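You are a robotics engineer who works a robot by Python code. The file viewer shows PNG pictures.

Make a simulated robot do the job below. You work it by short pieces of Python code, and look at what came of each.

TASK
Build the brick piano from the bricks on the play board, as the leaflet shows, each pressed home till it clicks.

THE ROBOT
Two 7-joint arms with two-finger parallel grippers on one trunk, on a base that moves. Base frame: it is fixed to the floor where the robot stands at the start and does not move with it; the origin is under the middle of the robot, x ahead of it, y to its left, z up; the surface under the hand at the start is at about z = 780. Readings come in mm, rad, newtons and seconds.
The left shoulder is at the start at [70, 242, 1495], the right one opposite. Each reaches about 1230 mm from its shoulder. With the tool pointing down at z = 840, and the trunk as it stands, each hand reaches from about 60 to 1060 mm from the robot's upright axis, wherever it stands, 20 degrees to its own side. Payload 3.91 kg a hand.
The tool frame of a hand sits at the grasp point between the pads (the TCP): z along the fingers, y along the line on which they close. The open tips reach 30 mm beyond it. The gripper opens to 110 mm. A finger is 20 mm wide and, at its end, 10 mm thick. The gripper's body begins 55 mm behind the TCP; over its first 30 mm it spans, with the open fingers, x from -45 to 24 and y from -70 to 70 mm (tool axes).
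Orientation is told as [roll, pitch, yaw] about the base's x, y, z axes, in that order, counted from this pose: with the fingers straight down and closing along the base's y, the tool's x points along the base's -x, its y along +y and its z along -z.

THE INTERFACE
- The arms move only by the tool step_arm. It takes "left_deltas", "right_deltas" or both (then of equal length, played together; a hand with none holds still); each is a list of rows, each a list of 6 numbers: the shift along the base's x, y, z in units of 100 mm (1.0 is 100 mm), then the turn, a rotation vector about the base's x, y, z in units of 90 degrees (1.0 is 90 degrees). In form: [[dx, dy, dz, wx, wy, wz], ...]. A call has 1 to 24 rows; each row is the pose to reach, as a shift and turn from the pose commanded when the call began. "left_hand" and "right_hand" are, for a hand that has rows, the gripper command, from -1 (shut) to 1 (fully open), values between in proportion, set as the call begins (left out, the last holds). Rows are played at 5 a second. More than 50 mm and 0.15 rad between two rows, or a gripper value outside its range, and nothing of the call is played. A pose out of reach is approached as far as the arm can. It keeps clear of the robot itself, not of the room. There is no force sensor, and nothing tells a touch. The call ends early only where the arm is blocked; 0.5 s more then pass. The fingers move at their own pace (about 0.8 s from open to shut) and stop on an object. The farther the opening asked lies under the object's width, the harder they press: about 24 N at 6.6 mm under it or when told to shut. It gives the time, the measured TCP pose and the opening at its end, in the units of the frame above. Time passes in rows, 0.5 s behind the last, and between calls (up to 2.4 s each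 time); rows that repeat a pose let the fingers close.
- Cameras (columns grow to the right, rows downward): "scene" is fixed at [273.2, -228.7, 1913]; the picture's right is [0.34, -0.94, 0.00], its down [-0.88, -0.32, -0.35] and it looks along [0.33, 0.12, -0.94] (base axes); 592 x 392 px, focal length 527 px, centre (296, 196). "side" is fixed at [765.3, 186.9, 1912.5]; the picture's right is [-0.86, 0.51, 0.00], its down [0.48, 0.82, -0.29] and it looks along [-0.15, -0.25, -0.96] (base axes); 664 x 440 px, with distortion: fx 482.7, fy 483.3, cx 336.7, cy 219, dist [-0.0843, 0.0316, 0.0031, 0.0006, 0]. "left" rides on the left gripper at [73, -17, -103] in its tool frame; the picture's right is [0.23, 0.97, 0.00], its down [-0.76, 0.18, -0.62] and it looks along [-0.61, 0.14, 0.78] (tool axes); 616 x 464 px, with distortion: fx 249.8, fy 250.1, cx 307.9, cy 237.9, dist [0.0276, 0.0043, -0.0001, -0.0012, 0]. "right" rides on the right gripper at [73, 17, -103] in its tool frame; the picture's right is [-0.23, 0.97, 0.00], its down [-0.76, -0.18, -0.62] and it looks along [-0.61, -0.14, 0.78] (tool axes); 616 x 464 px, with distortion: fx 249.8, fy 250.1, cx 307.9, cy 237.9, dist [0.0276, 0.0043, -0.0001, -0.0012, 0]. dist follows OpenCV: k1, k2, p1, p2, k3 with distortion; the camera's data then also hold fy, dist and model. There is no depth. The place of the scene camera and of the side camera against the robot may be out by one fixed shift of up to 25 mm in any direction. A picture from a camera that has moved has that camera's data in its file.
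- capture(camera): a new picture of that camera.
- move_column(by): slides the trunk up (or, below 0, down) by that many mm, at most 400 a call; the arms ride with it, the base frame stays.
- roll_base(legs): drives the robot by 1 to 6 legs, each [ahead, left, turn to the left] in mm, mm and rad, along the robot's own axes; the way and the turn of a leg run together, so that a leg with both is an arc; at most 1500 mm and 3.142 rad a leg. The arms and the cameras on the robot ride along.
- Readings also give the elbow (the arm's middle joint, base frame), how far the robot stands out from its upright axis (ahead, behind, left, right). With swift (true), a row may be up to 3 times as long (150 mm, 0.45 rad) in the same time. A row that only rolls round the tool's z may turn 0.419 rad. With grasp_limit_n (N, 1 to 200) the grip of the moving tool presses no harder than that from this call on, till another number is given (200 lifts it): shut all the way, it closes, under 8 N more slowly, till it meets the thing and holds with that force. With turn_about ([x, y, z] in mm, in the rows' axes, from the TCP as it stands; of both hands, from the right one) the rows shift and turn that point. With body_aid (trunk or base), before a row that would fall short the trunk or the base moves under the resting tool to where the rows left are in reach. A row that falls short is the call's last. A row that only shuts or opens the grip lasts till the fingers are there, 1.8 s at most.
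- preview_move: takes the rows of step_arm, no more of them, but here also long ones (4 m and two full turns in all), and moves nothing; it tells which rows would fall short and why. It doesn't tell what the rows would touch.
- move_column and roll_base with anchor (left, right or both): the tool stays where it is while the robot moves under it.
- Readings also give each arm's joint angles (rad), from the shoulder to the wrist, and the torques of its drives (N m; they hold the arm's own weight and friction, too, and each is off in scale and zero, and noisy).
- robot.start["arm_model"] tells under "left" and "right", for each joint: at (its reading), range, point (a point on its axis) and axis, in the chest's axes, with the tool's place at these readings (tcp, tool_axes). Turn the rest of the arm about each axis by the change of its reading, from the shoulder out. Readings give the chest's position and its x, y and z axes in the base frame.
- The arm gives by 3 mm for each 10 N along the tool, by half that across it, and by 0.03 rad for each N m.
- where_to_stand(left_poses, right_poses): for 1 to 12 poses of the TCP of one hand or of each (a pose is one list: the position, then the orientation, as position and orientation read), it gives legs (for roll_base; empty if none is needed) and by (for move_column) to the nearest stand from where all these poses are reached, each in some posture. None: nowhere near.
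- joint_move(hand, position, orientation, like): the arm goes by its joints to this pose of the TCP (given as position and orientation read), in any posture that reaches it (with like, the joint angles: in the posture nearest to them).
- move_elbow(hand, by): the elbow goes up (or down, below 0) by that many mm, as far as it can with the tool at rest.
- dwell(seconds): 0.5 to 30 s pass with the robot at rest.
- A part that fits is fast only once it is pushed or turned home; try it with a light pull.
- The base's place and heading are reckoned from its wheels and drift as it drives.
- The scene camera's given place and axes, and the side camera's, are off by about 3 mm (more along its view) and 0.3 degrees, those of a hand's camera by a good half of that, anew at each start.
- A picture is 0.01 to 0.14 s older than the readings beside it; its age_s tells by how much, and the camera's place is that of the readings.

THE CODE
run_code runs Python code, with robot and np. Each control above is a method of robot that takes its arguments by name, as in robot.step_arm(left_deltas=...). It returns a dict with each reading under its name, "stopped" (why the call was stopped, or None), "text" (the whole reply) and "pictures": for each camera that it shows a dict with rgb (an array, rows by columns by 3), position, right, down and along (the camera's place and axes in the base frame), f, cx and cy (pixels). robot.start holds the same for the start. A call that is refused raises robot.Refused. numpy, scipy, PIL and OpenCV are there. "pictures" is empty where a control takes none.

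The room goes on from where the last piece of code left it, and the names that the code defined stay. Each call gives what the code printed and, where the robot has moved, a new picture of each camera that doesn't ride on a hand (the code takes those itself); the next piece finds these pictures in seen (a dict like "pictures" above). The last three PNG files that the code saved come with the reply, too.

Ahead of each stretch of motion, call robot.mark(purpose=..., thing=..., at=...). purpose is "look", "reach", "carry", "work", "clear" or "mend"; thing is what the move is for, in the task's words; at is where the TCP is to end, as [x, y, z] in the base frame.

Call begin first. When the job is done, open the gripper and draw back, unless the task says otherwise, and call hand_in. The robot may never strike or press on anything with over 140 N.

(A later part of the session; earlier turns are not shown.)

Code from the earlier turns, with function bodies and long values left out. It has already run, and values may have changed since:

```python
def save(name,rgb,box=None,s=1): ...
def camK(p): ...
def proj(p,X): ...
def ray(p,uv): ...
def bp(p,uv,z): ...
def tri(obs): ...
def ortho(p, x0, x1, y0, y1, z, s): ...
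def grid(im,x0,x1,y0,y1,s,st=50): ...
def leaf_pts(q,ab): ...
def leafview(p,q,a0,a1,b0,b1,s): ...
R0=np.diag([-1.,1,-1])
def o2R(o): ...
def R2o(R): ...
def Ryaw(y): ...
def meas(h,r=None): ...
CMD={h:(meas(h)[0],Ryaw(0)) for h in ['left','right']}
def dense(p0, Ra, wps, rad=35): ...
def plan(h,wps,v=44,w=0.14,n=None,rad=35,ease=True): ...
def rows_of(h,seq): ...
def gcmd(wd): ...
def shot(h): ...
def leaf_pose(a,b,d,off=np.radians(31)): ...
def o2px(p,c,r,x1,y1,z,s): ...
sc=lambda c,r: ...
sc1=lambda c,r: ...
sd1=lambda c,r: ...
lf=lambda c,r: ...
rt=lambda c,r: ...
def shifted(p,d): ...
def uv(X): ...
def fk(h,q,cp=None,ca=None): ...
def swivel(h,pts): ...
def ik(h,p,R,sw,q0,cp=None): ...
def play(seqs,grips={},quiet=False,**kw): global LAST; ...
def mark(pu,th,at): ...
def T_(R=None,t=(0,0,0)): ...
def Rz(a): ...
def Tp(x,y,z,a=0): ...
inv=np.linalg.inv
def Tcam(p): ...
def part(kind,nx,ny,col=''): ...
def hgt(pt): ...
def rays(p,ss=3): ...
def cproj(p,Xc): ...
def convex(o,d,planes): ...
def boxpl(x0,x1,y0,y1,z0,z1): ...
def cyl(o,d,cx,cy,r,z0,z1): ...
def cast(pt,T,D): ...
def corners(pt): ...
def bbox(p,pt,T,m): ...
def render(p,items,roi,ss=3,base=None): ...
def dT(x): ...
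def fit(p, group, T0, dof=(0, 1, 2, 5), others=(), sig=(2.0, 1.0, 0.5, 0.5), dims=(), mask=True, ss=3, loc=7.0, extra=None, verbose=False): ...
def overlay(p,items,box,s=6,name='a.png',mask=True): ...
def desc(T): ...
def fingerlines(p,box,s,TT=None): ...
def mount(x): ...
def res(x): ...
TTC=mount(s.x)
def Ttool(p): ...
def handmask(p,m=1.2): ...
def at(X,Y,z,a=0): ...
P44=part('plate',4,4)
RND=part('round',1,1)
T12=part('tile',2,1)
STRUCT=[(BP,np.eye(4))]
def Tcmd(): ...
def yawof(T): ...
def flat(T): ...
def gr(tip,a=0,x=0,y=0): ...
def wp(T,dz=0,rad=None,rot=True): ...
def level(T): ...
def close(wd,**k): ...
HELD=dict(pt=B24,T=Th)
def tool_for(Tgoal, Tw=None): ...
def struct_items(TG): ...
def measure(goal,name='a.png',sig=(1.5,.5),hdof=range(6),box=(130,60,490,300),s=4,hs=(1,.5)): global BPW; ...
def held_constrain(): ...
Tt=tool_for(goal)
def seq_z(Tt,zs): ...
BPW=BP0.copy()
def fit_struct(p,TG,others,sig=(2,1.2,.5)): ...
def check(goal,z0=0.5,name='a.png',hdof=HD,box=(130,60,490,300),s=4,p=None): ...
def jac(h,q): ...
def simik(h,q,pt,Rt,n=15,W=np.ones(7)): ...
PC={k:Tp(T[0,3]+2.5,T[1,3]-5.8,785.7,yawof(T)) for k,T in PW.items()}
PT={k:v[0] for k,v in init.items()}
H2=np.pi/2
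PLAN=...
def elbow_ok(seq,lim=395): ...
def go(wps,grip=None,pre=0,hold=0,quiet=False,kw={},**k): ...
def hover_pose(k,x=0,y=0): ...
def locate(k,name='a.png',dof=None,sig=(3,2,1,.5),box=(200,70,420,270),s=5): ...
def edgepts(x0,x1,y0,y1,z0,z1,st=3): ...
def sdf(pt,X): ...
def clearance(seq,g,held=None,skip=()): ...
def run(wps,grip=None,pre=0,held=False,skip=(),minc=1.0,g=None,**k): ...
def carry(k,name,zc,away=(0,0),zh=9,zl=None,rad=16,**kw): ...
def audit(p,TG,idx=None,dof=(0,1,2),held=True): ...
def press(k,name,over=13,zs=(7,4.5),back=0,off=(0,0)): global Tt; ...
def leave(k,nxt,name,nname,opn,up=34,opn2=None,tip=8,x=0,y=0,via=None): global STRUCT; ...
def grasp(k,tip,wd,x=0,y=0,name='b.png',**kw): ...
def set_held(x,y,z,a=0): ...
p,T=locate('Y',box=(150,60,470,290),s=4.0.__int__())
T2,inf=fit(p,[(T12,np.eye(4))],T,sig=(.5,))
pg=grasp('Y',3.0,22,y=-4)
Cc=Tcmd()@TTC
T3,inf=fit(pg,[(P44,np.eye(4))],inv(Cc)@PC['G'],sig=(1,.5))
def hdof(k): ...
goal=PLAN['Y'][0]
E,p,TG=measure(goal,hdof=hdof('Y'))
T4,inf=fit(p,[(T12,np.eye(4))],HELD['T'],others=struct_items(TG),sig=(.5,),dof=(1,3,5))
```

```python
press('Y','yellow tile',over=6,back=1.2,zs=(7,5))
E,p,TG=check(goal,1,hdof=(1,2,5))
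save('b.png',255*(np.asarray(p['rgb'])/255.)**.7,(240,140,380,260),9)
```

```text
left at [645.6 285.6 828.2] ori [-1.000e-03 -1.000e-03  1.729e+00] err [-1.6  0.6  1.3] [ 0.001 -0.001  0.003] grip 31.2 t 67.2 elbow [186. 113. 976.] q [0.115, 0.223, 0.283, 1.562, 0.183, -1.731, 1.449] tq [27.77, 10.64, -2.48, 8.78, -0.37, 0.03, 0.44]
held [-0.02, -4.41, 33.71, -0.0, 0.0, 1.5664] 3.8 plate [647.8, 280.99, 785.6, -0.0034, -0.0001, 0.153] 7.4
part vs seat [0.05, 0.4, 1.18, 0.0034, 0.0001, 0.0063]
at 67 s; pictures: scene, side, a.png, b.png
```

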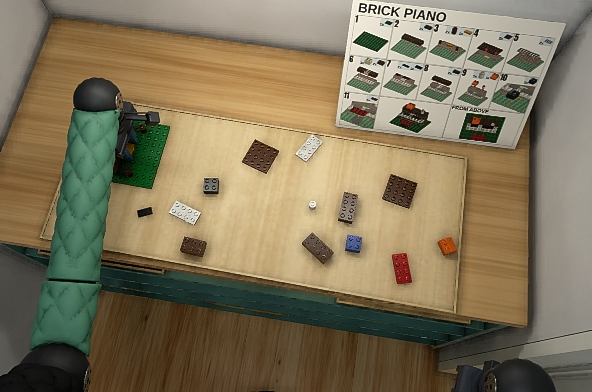

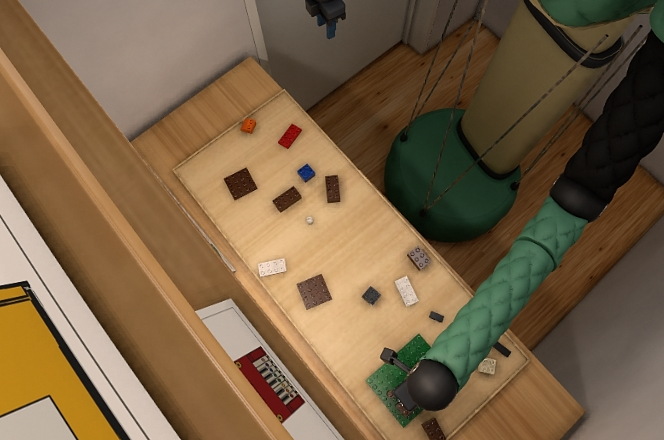

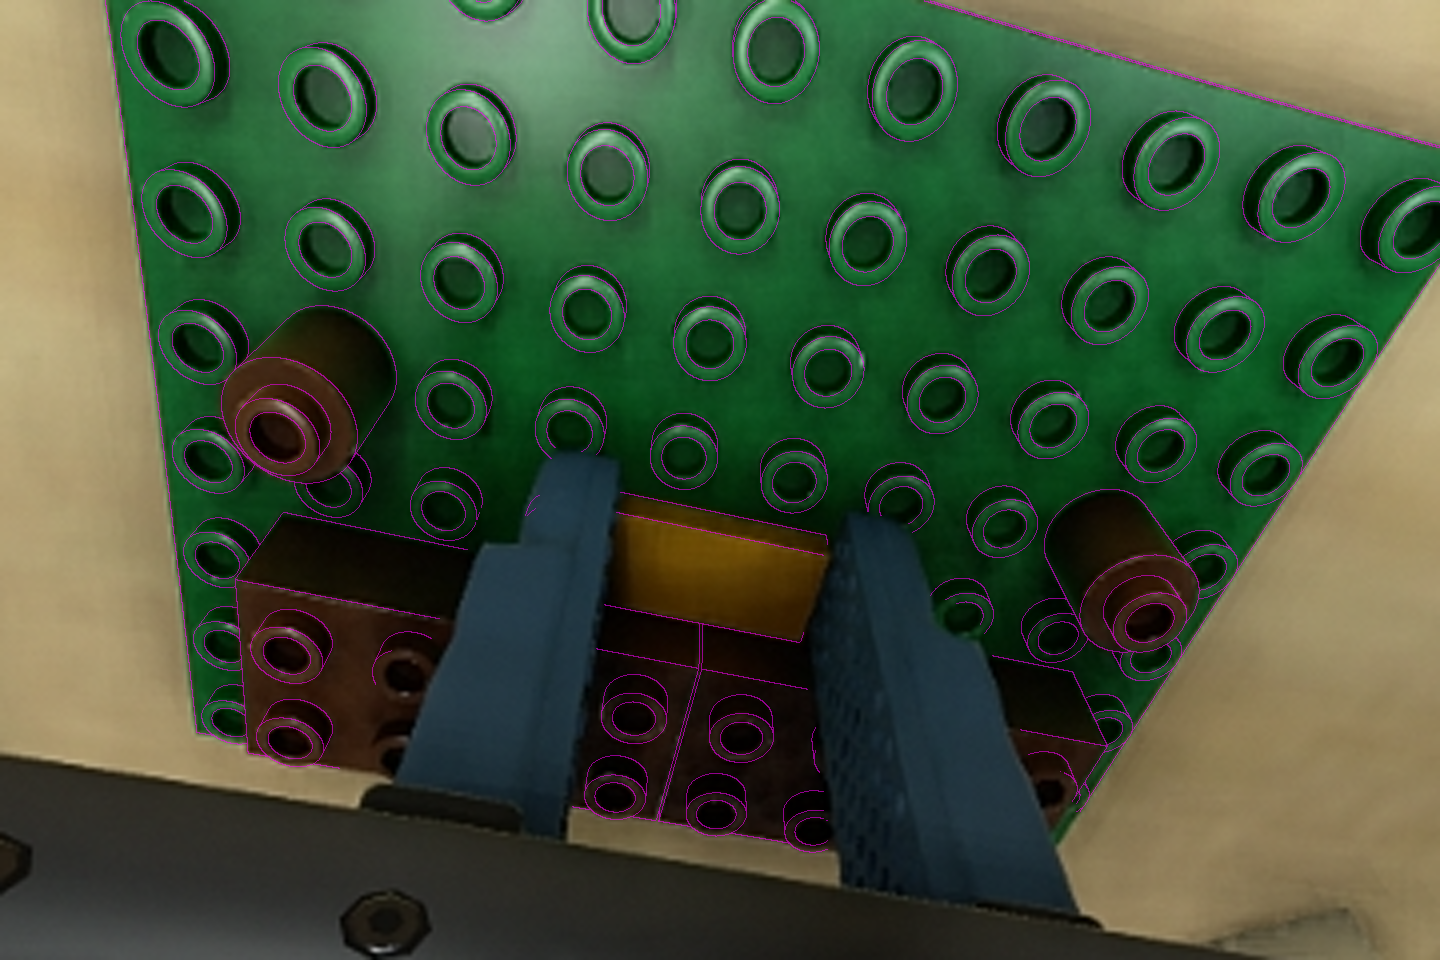

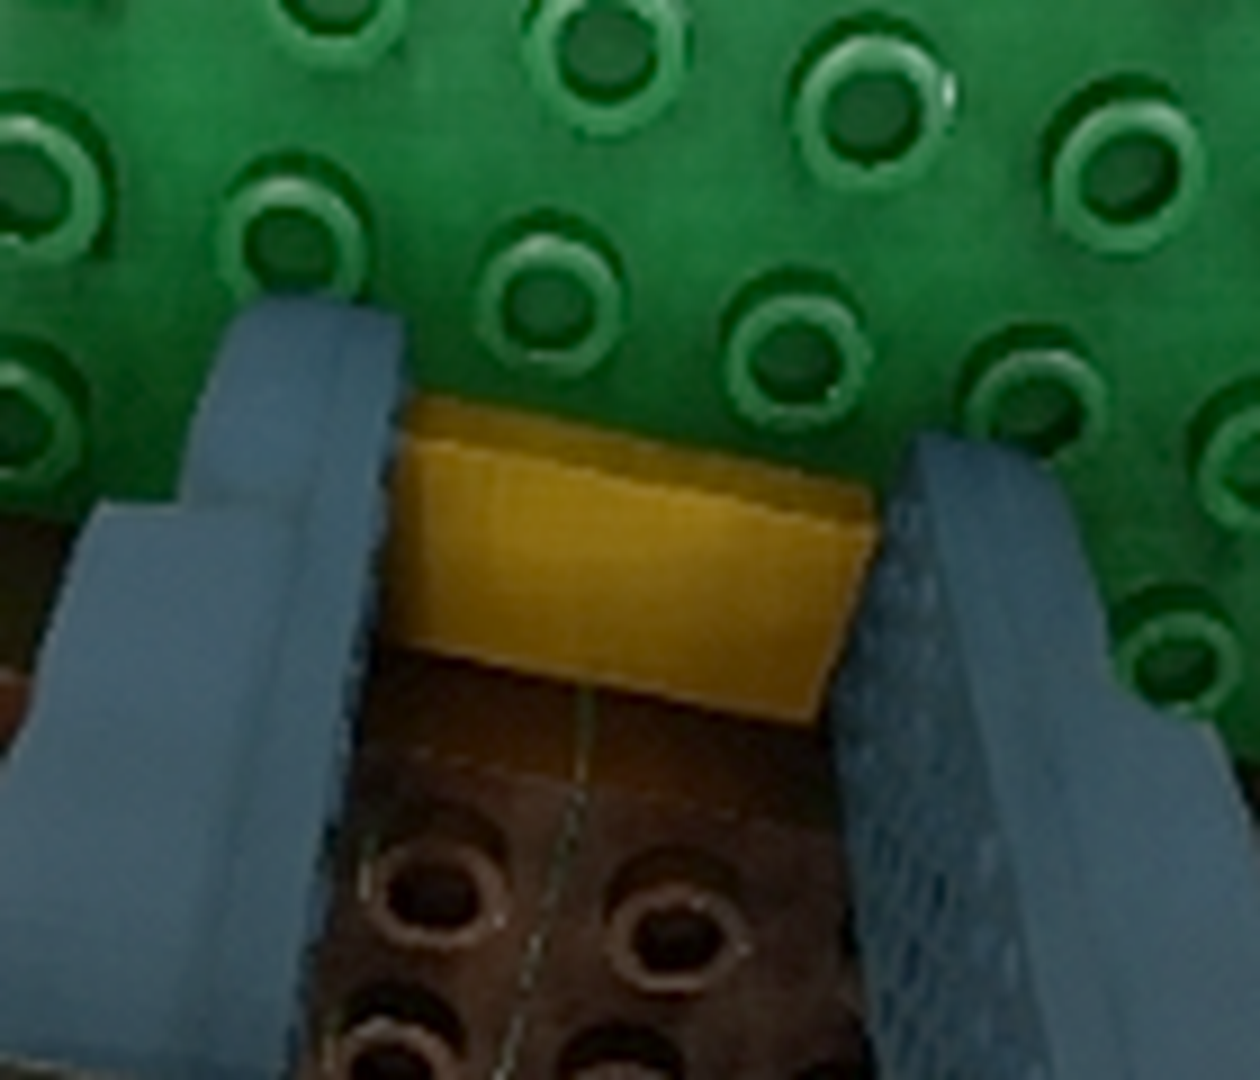

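```python
def look_part(k,z0=1.5,dof=(0,1,2),name='a.png',p=None,box=(200,100,420,280),s=6,placed=False):
    global BPW
    p=p or shot('left'); Cc=Tcmd()@TTC; goal=PLAN[k][0]; pt=PT[k]; T=inv(Cc)@BPW@goal@Tp(0,0,z0)
    TG,i2=fit_struct(p,inv(Cc)@BPW,[(pt,T)],sig=(1.5,.5))
    G=Cc@TG@goal; BPW=flat(G)@inv(goal)
    Ta,i1=fit(p,[(pt,np.eye(4))],TG@goal@Tp(0,0,z0),others=struct_items(TG),sig=(1,.5),dof=(2,))
    Tb,i3=fit(p,[(pt,np.eye(4))],Ta,others=struct_items(TG),sig=(.5,),dof=dof)
    print('plate',desc(Cc@TG),i2['rms']); print(k,'height if centred',desc(inv(TG@goal)@Ta)[2],'free',desc(inv(TG@goal)@Tb),i3['sd'].round(2))
    overlay(p,struct_items(TG)+[(pt,Ta)],box,s,name); return desc(inv(TG@goal)@Ta)[2],p,TG
mark('work','yellow tile',Tt[:3,3]+[0,0,9])
r=play({'left':[CMD['left']]+seq_z(Tt,[9])},{'left':37})
z,p,TG=look_part('Y')
```

```text
left at [646.1 284.9 835.5] ori [-1.000e-03 -1.000e-03  1.729e+00] err [-1.1 -0.1  0.8] [ 0.001 -0.001  0.003] grip 37.1 t 68.2 elbow [186. 113. 976.] q [0.115, 0.225, 0.284, 1.574, 0.183, -1.745, 1.449] tq [30.51, 10.52, -2.66, 8.62, -0.25, -0.14, 0.5]
plate [650.45, 281.04, 786.54, -0.0029, -0.0005, 0.1587] 7.4
Y height if centred 1.76 free [-0.04, 0.27, 1.3, 0.0, 0.0, -0.0] [0.03 0.05 0.08]
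at 68 s; pictures: scene, side, a.png
```

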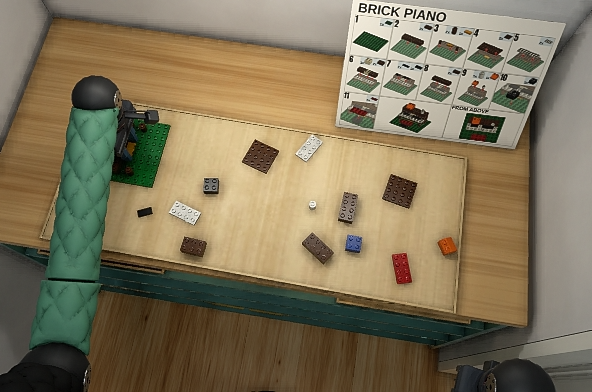

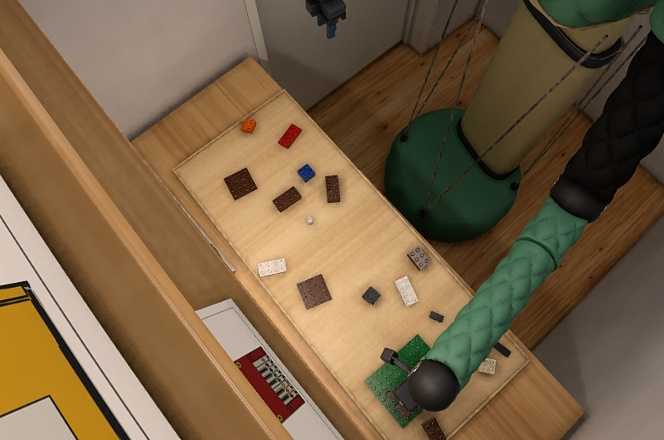

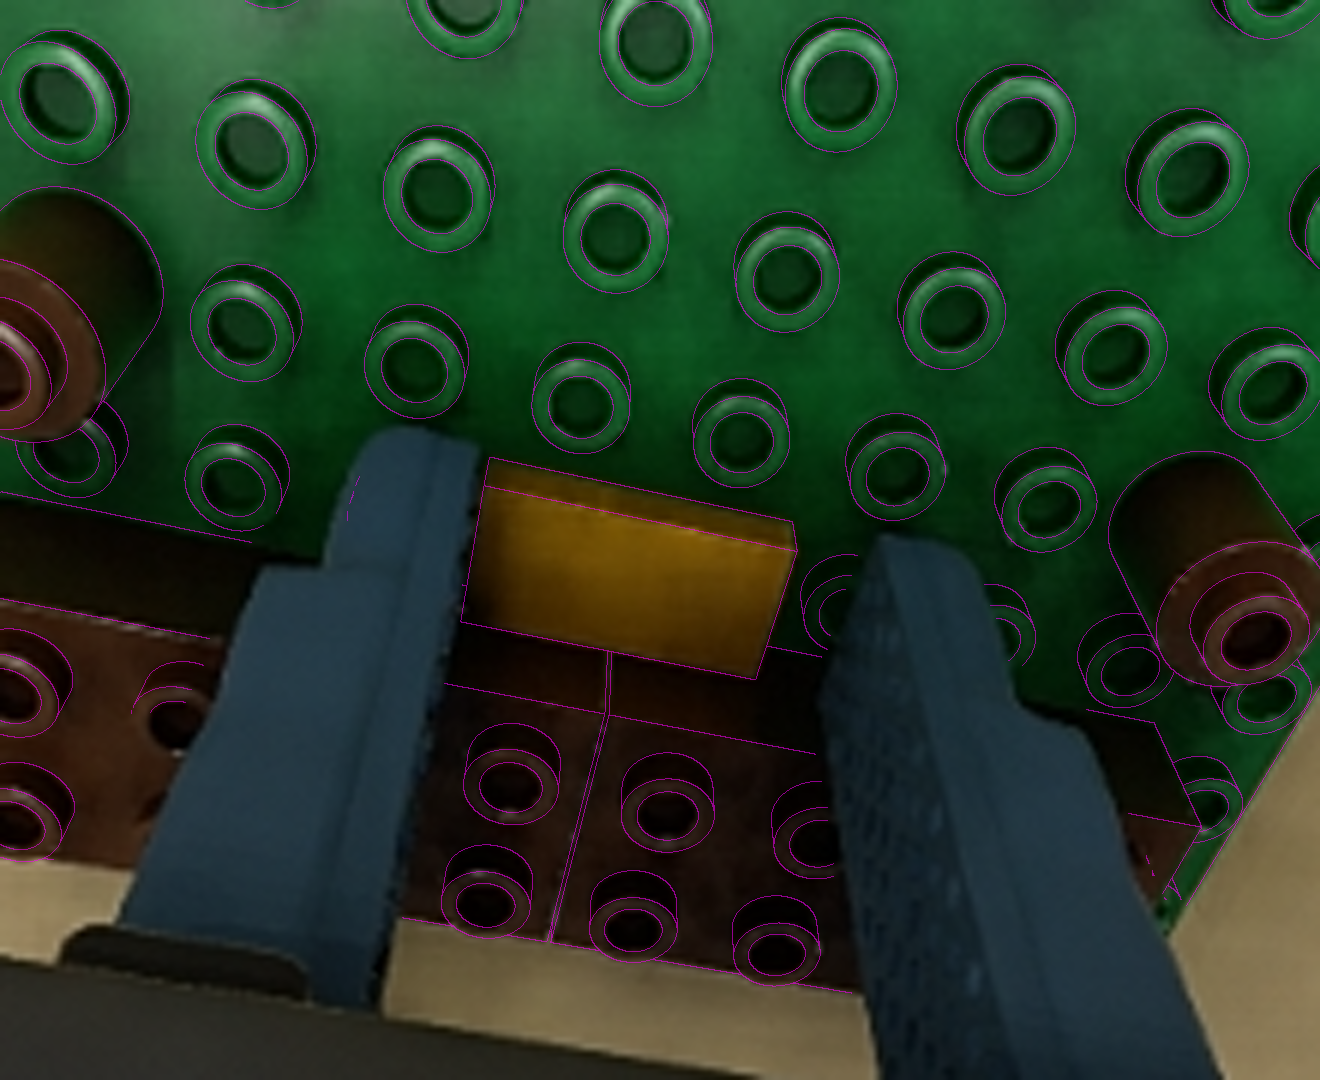

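```python
def thumb(k,name,wd,over=8,up=26,y=0,x=0,ztop=None):
    Tq=level(BPW@PLAN[k][0]@gr(hgt(PT[k]) if ztop is None else ztop,PLAN[k][1],x,y)); mark('work',name,Tq[:3,3])
    z=[3.5]+list(np.linspace(3.5,-over,int(np.ceil((3.5+over)/4.5))+1)[1:])+[-over,1,(up-hgt(PT[k]))*.6,up-hgt(PT[k])]
    return play({'left':[CMD['left']]+seq_z(Tq,z)},{'left':wd})
thumb('Y','yellow tile',10,y=-4.5,up=28)
z,p,TG=look_part('Y',0.5)
```

```text
left at [649.  283.9 852.9] ori [-1.000e-03 -1.000e-03  1.729e+00] err [-0.9 -0.6  2. ] [ 0.001 -0.001 -0.001] grip 10.2 t 70.9 elbow [191. 110. 979.] q [0.124, 0.225, 0.288, 1.599, 0.182, -1.778, 1.45] tq [29.87, 10.81, -2.48, 7.78, -0.31, -0.07, 0.34]
plate [651.26, 281.77, 785.37, -0.0031, -0.0006, 0.163] 7.7
Y height if centred 0.1 free [0.09, 0.24, -0.49, 0.0, 0.0, 0.0] [0.02 0.02 0.06]
at 71 s; pictures: scene, side, a.png
```

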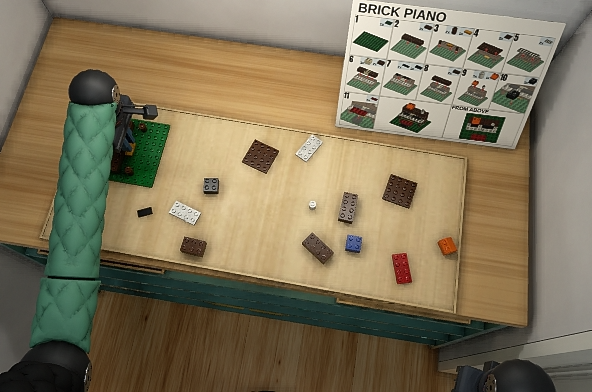

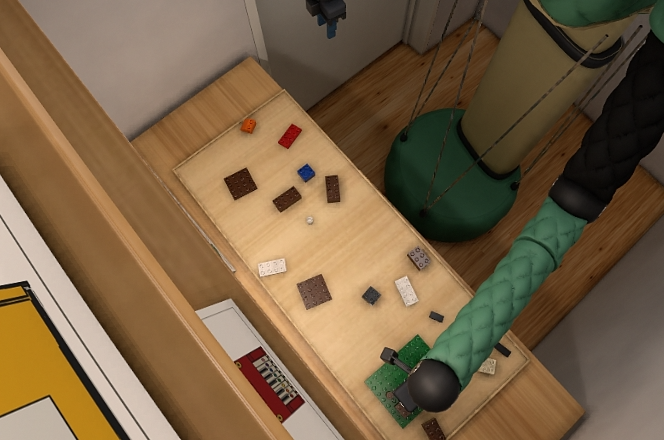

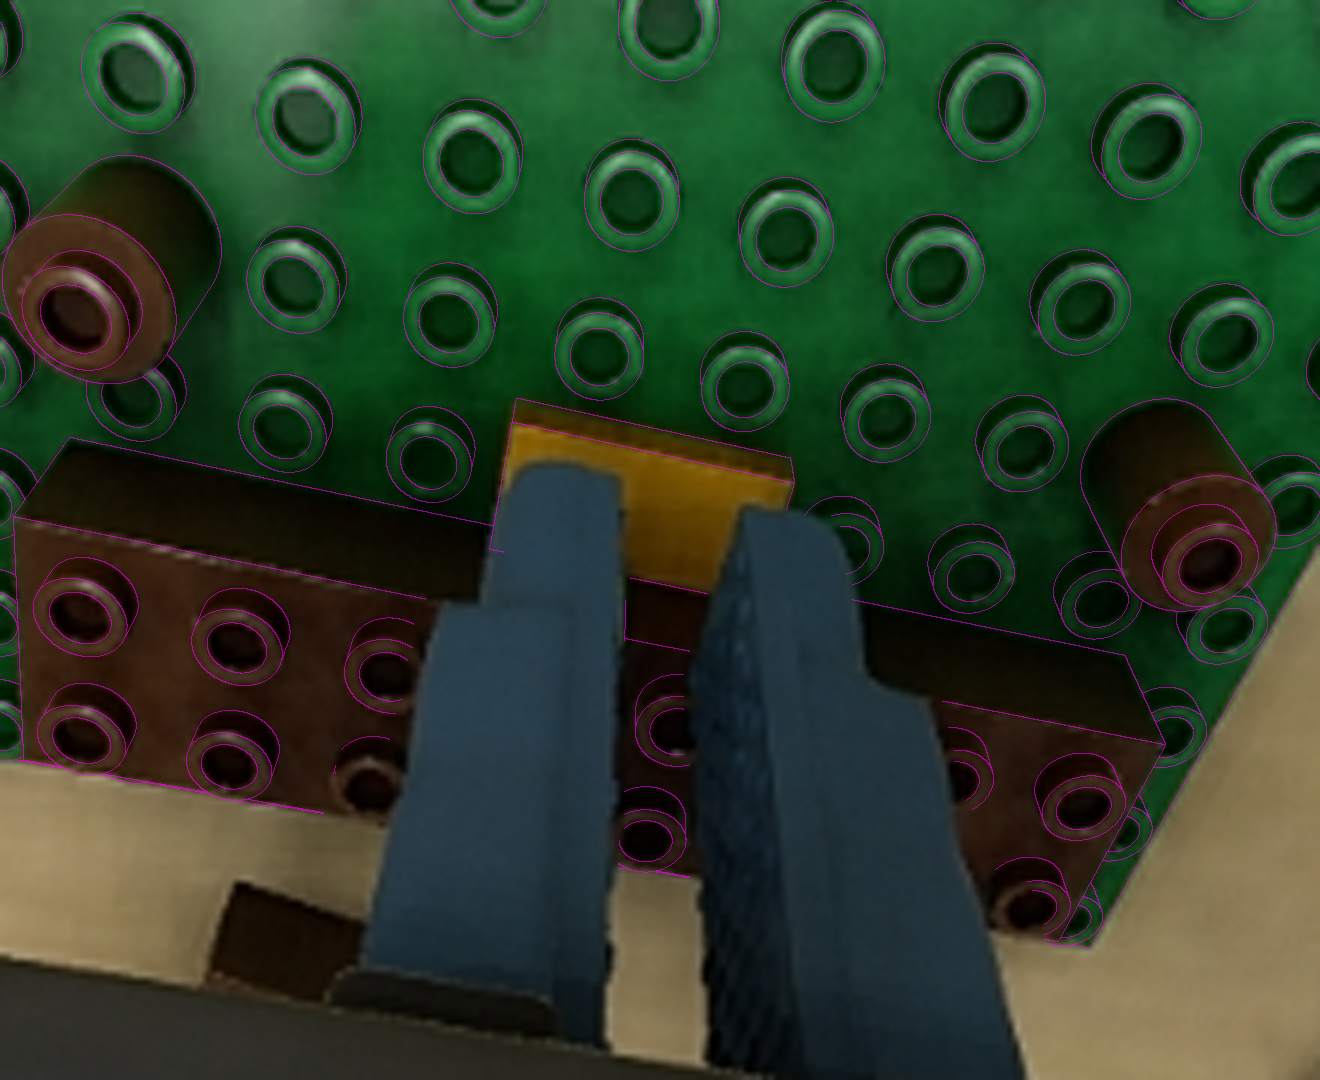

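```python
def reach(k,nxt,nname,opn,up=0,tip=8,x=0,y=0,add=True,rad=16):
    if add: STRUCT.append((PT[k],PLAN[k][0]))
    T0=Tcmd(); Hh=hover_pose(nxt,x,y); mark('reach',nname,(PC[nxt]@gr(tip,PLAN[nxt][1],x,y))[:3,3])
    run(([wp(T0,up,rad,False)] if up else [])+[wp(Hh)],grip=opn)
PC['G']=PC['G']@Tp(0,0,0,H2)
reach('Y','G','brown 4x4 plate',78,up=12,tip=1.5)
p,T=locate('G',box=(180,70,440,290))
```

```text
9 rows, clearance {'finger': (8.0, 'S3', 0)} elbow 110.0
left at [736.5   3.1 850.1] ori [ 0.005 -0.003  1.437] err [-1.1 -1.1  1.4] [0.004 0.005 0.004] grip 77.5 t 73.6 elbow [239.  -9. 979.] q [0.244, 0.037, -0.052, 1.531, 0.047, -1.773, 1.487] tq [38.09, -1.62, -3.47, 9.17, -0.25, 0.0, 0.41]
G was [737.55, 4.24, 786.29, 0.0, 0.0, 1.4328] now [736.07, 4.58, 786.06, 0.0, 0.0, 1.4358] 8.8 [0.01 0.01 0.02 0.  ]
at 74 s; pictures: scene, side, a.png
```

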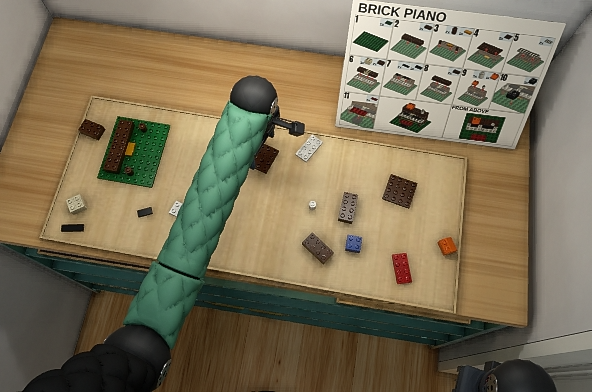

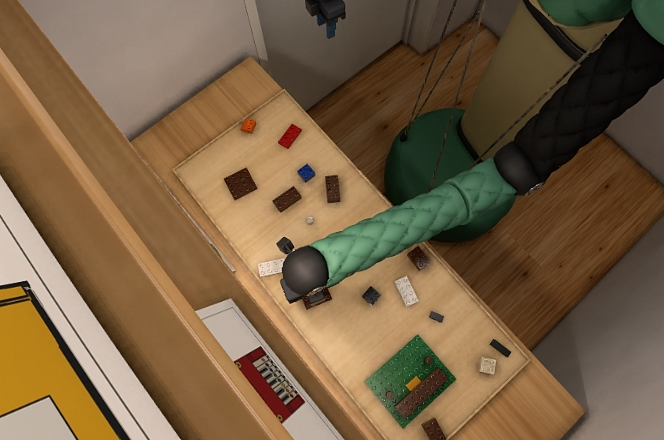

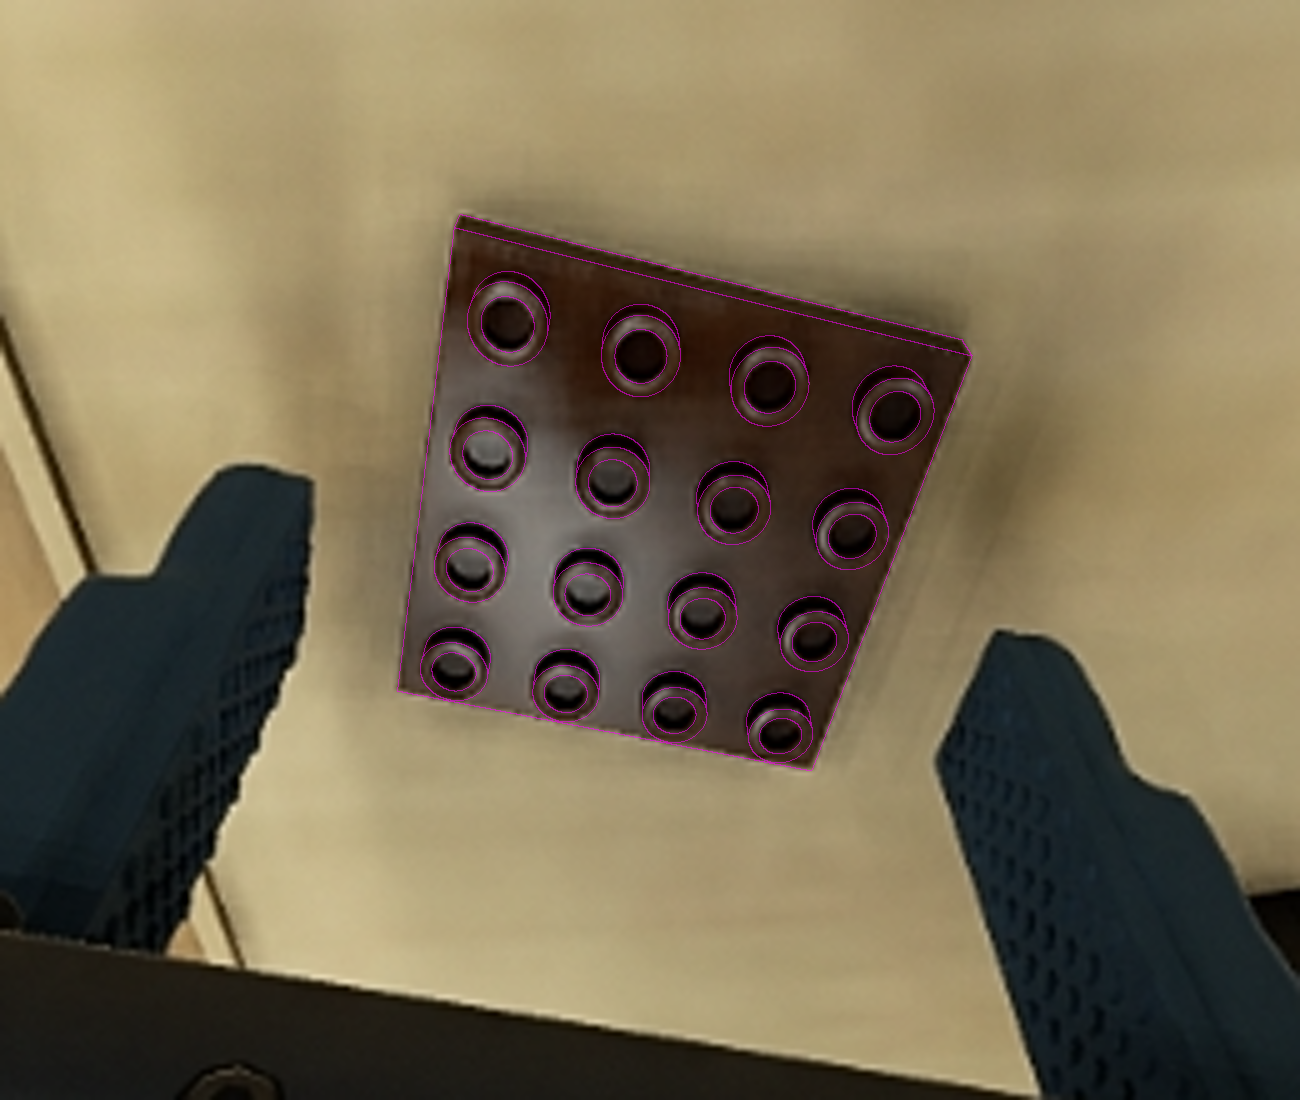

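```python
pg=grasp('G',1.8,54)
carry('G','brown 4x4 plate',20,rad=10,zl=40)
goal=PLAN['G'][0]
E,p,TG=measure(goal,hdof=hdof('G'))
```

```text
2 rows, clearance {'finger': (58.9, 'L', 1)} elbow -8.0
left at [734.2   4.7 819.5] ori [ 0.005 -0.003  1.437] err [-1.9  0.1  1.6] [0.004 0.005 0.001] grip 77.5 t 74.4 elbow [233. -11. 975.] q [0.237, 0.035, -0.051, 1.48, 0.042, -1.716, 1.484] tq [36.49, -0.94, -4.26, 8.44, -0.42, 0.01, 0.38]
left at [733.8   4.5 819.2] ori [ 0.006 -0.005  1.437] err [-2.3 -0.1  1.3] [0.006 0.005 0.001] grip 62.9 t 75.1 elbow [233. -11. 975.] q [0.237, 0.035, -0.051, 1.48, 0.042, -1.717, 1.484] tq [37.73, -1.08, -3.62, 8.72, -0.25, -0.06, 0.47]
in hand [0.29, -0.06, 31.62, 0.0, -0.0061, -0.003] 6.9
11 rows, clearance {'finger': (6.7, 'S1', 10), 'part': (4.3, 'S1', 10)} elbow 294.0
left at [617.7 293.7 853.1] ori [-0.007  0.002  0.162] err [0.1 1.3 1.5] [-0.007  0.001  0.002] grip 62.9 t 78.3 elbow [ 159.  293. 1049.] q [0.014, 0.602, -0.045, 1.656, 0.606, -1.625, 0.25] tq [24.49, 18.27, 3.1, 6.51, -0.33, -0.14, 0.45]
held [0.16, -0.07, 31.85, 0.0, -0.0056, -0.0012] 5.3 plate [650.57, 281.24, 785.64, 0.0029, 0.0019, 0.1593] 9.1
part vs seat [0.79, 0.42, 8.37, -0.0029, 0.0036, 0.0018]
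at 78 s; pictures: scene, side, b.png, a.png
```

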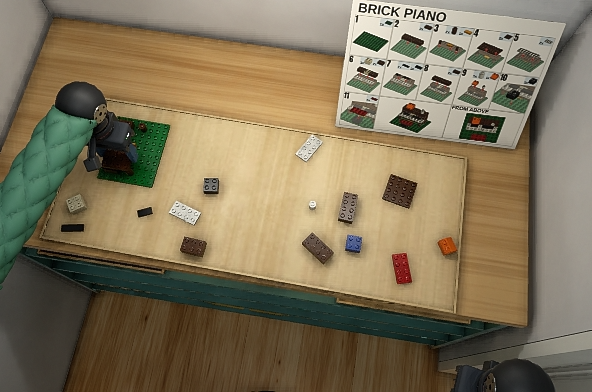

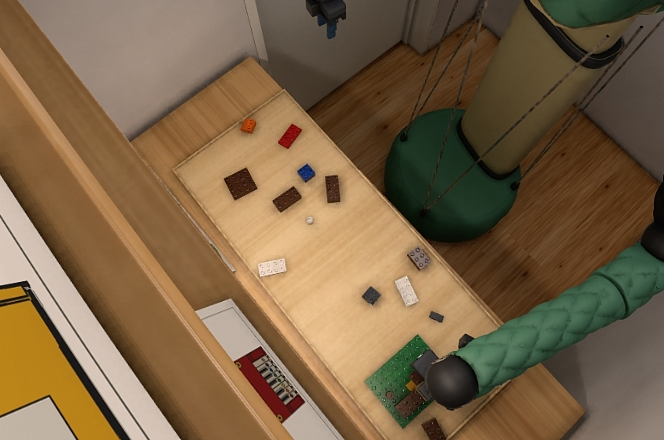

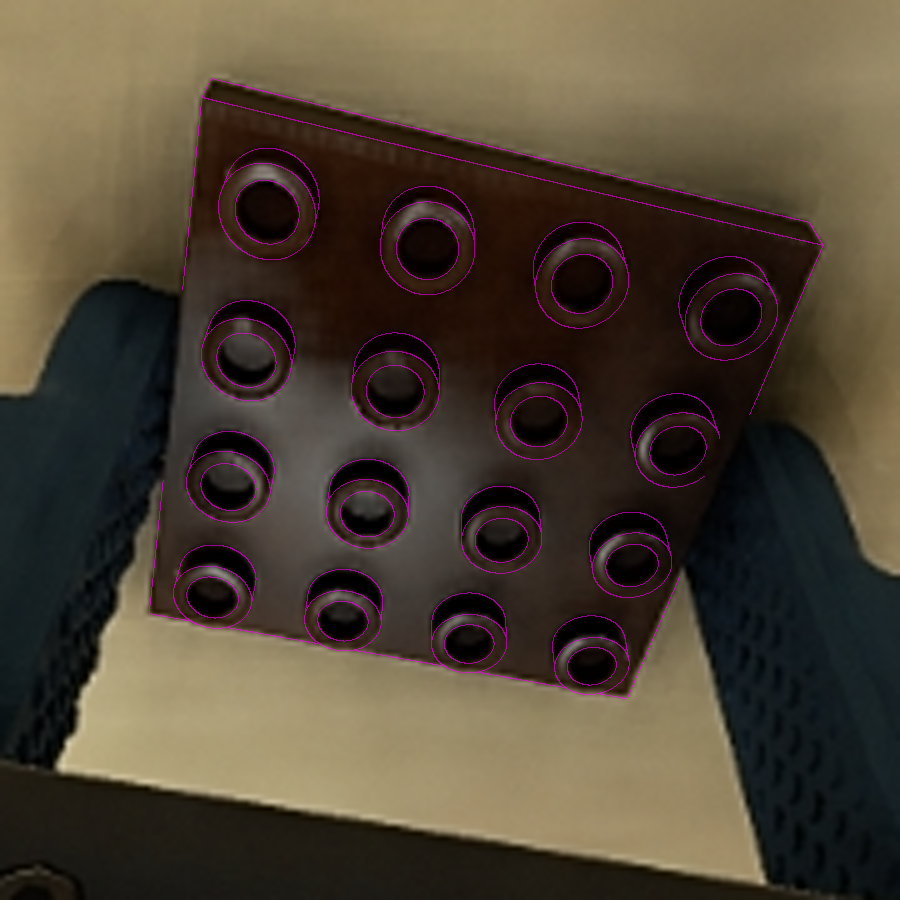

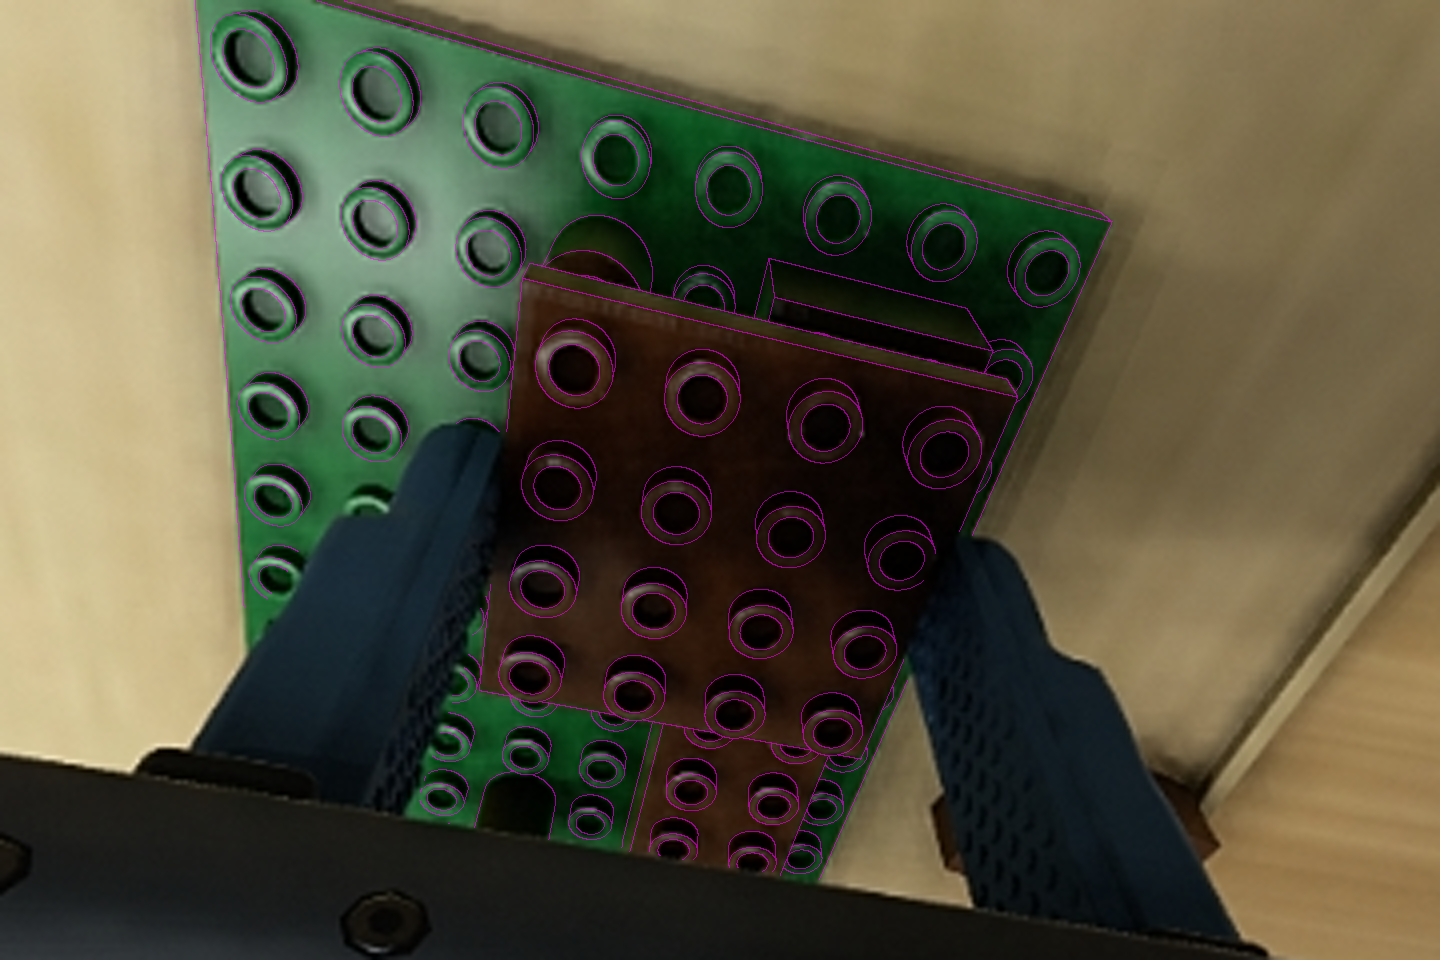

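```python
press('G','brown 4x4 plate',over=14)
E,p,TG=check(goal,0,hdof=range(6))
```

```text
left at [615.8 291.6 844.9] ori [-0.004  0.     0.158] err [-1.  -0.3  1.7] [-0.004 -0.001 -0.   ] grip 63.1 t 80.8 elbow [ 158.  293. 1046.] q [0.009, 0.6, -0.052, 1.648, 0.6, -1.609, 0.244] tq [24.46, 18.58, 2.63, 7.35, -0.24, -0.16, 0.29]
held [-0.7, 0.42, 29.34, -0.0098, -0.0239, -0.0018] 7.8 plate [649.88, 280.79, 790.22, -0.0063, 0.004, 0.157] 9.3
part vs seat [1.01, -0.16, -2.01, 0.0161, 0.0199, 0.0033]
at 81 s; pictures: scene, side, a.png
```

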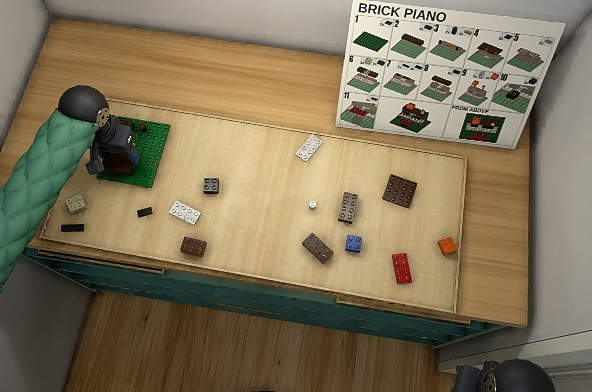

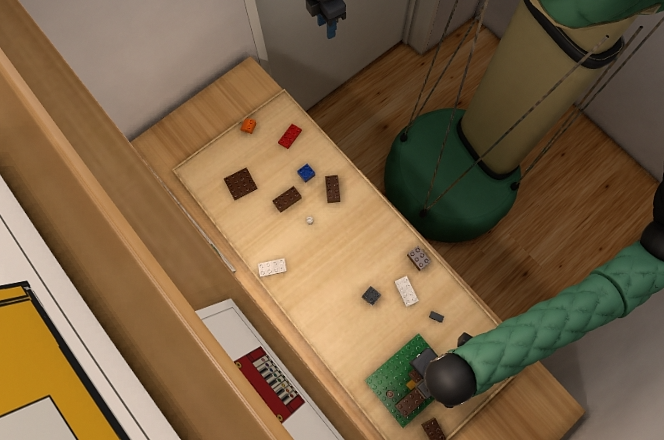

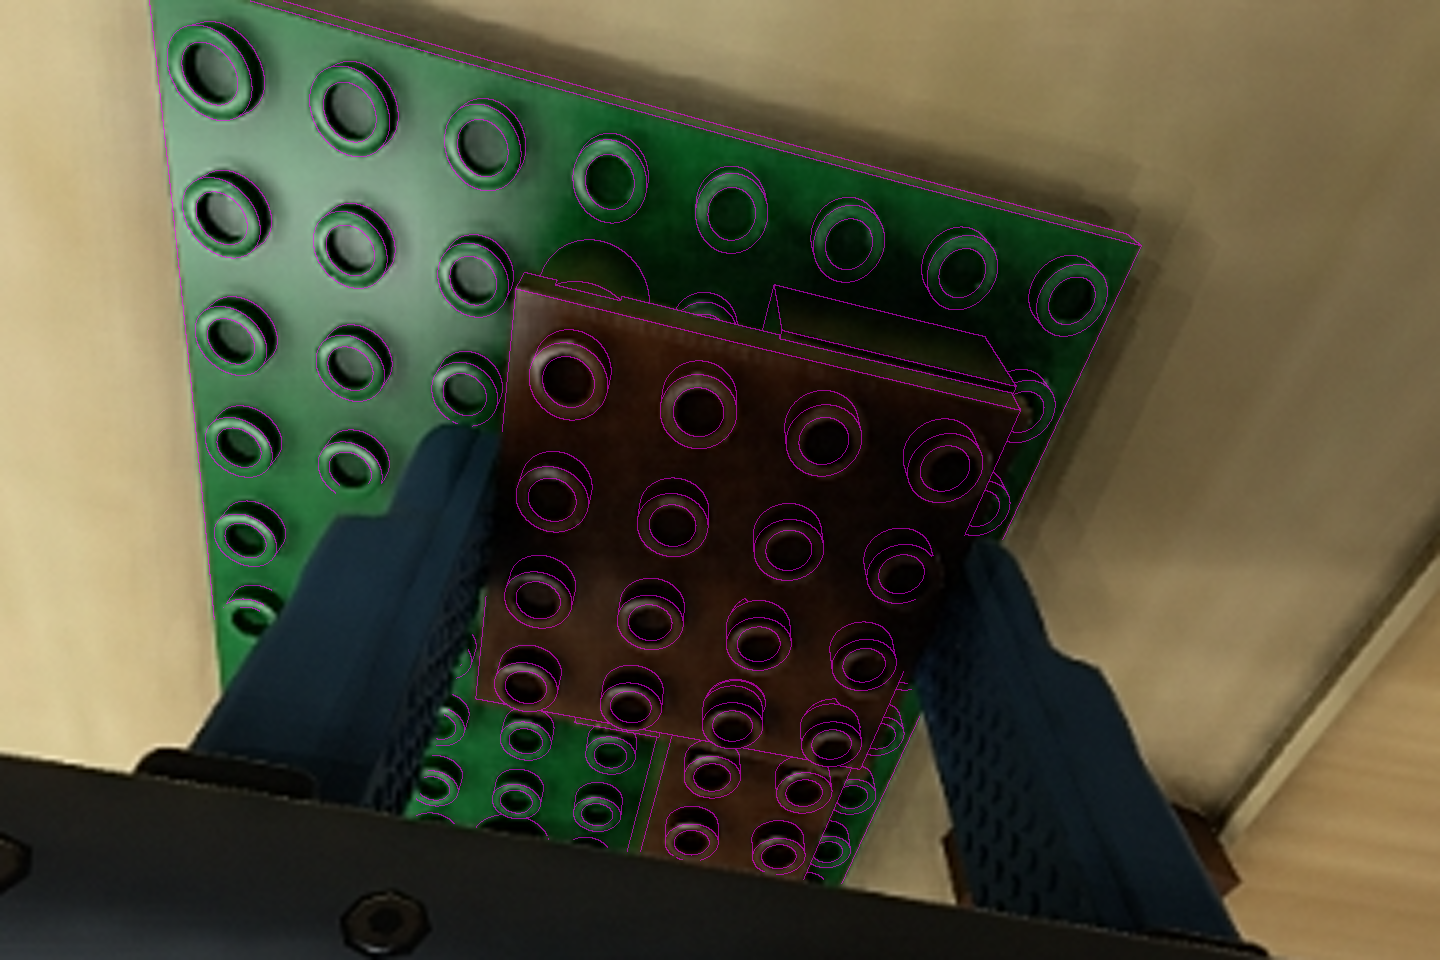

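```python
Th=TG@goal
for i in range(2):
    Th,inf=fit(p,[(P44,np.eye(4))],Th,others=struct_items(TG),sig=(1,.5,.5),dof=range(6))
    TG,i2=fit_struct(p,TG,[(P44,Th)],sig=(1,.5))
print('plate vs seat',desc(inv(TG@goal)@Th),inf['rms'],'in hand',desc(inv(TTC@Th)@inv(T_(R0))),'base',desc(Tcmd()@TTC@TG),i2['rms'])
HELD['T']=Th
overlay(p,struct_items(TG)+[(P44,Th)],(220,100,430,290),6)
```

```text
plate vs seat [0.09, 0.07, 0.76, 0.05, 0.0234, 0.0012] 5.3 in hand [0.13, 0.96, 26.59, -0.0421, -0.0285, 0.0016] base [649.86, 280.78, 790.19, -0.0079, 0.0051, 0.1568] 9.2
at 81 s; pictures: a.png
```

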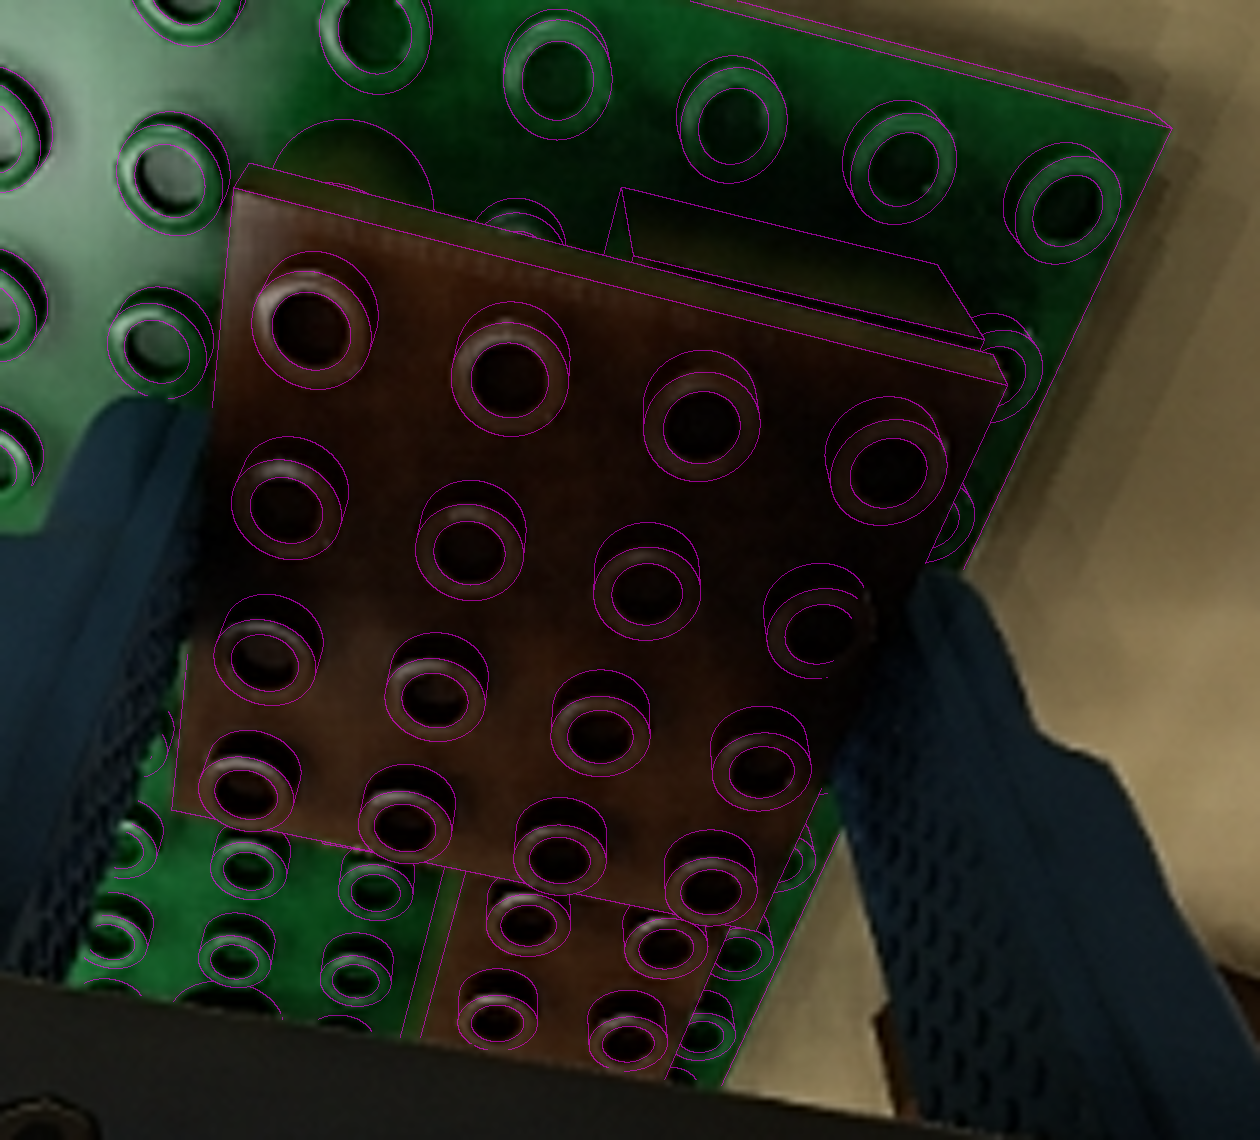

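```python
mark('work','brown 4x4 plate',Tt[:3,3]+[0,0,-4.5])
r=play({'left':seq_z(Tt,[-4.6])})
r=play({'left':[CMD['left']]+seq_z(Tt,[6,14])},{'left':70})
z,p,TG=look_part('G',0.8,dof=range(6))
```

```text
left at [614.7 291.7 841.3] ori [-0.002  0.     0.158] err [-2.1 -0.2  2.7] [-0.002 -0.    -0.   ] grip 63.1 t 81.4 elbow [ 158.  293. 1046.] q [0.009, 0.599, -0.056, 1.641, 0.597, -1.602, 0.243] tq [25.49, 16.37, 3.24, 6.71, -0.02, -0.08, 0.39]
left at [615.1 292.9 858.6] ori [-0.002  0.     0.158] err [-1.7  1.   1.4] [-0.002 -0.    -0.   ] grip 69.7 t 82.6 elbow [ 159.  296. 1051.] q [0.01, 0.607, -0.047, 1.669, 0.609, -1.632, 0.251] tq [25.18, 18.21, 2.41, 6.59, -0.23, -0.08, 0.47]
plate [649.8, 280.79, 786.03, -0.0013, 0.0007, 0.1577] 8.7
G height if centred 0.83 free [0.13, 0.09, 0.76, 0.0444, 0.0241, -0.0004] [0.02 0.01 0.03 0.   0.   0.  ]
at 83 s; pictures: scene, side, a.png
```

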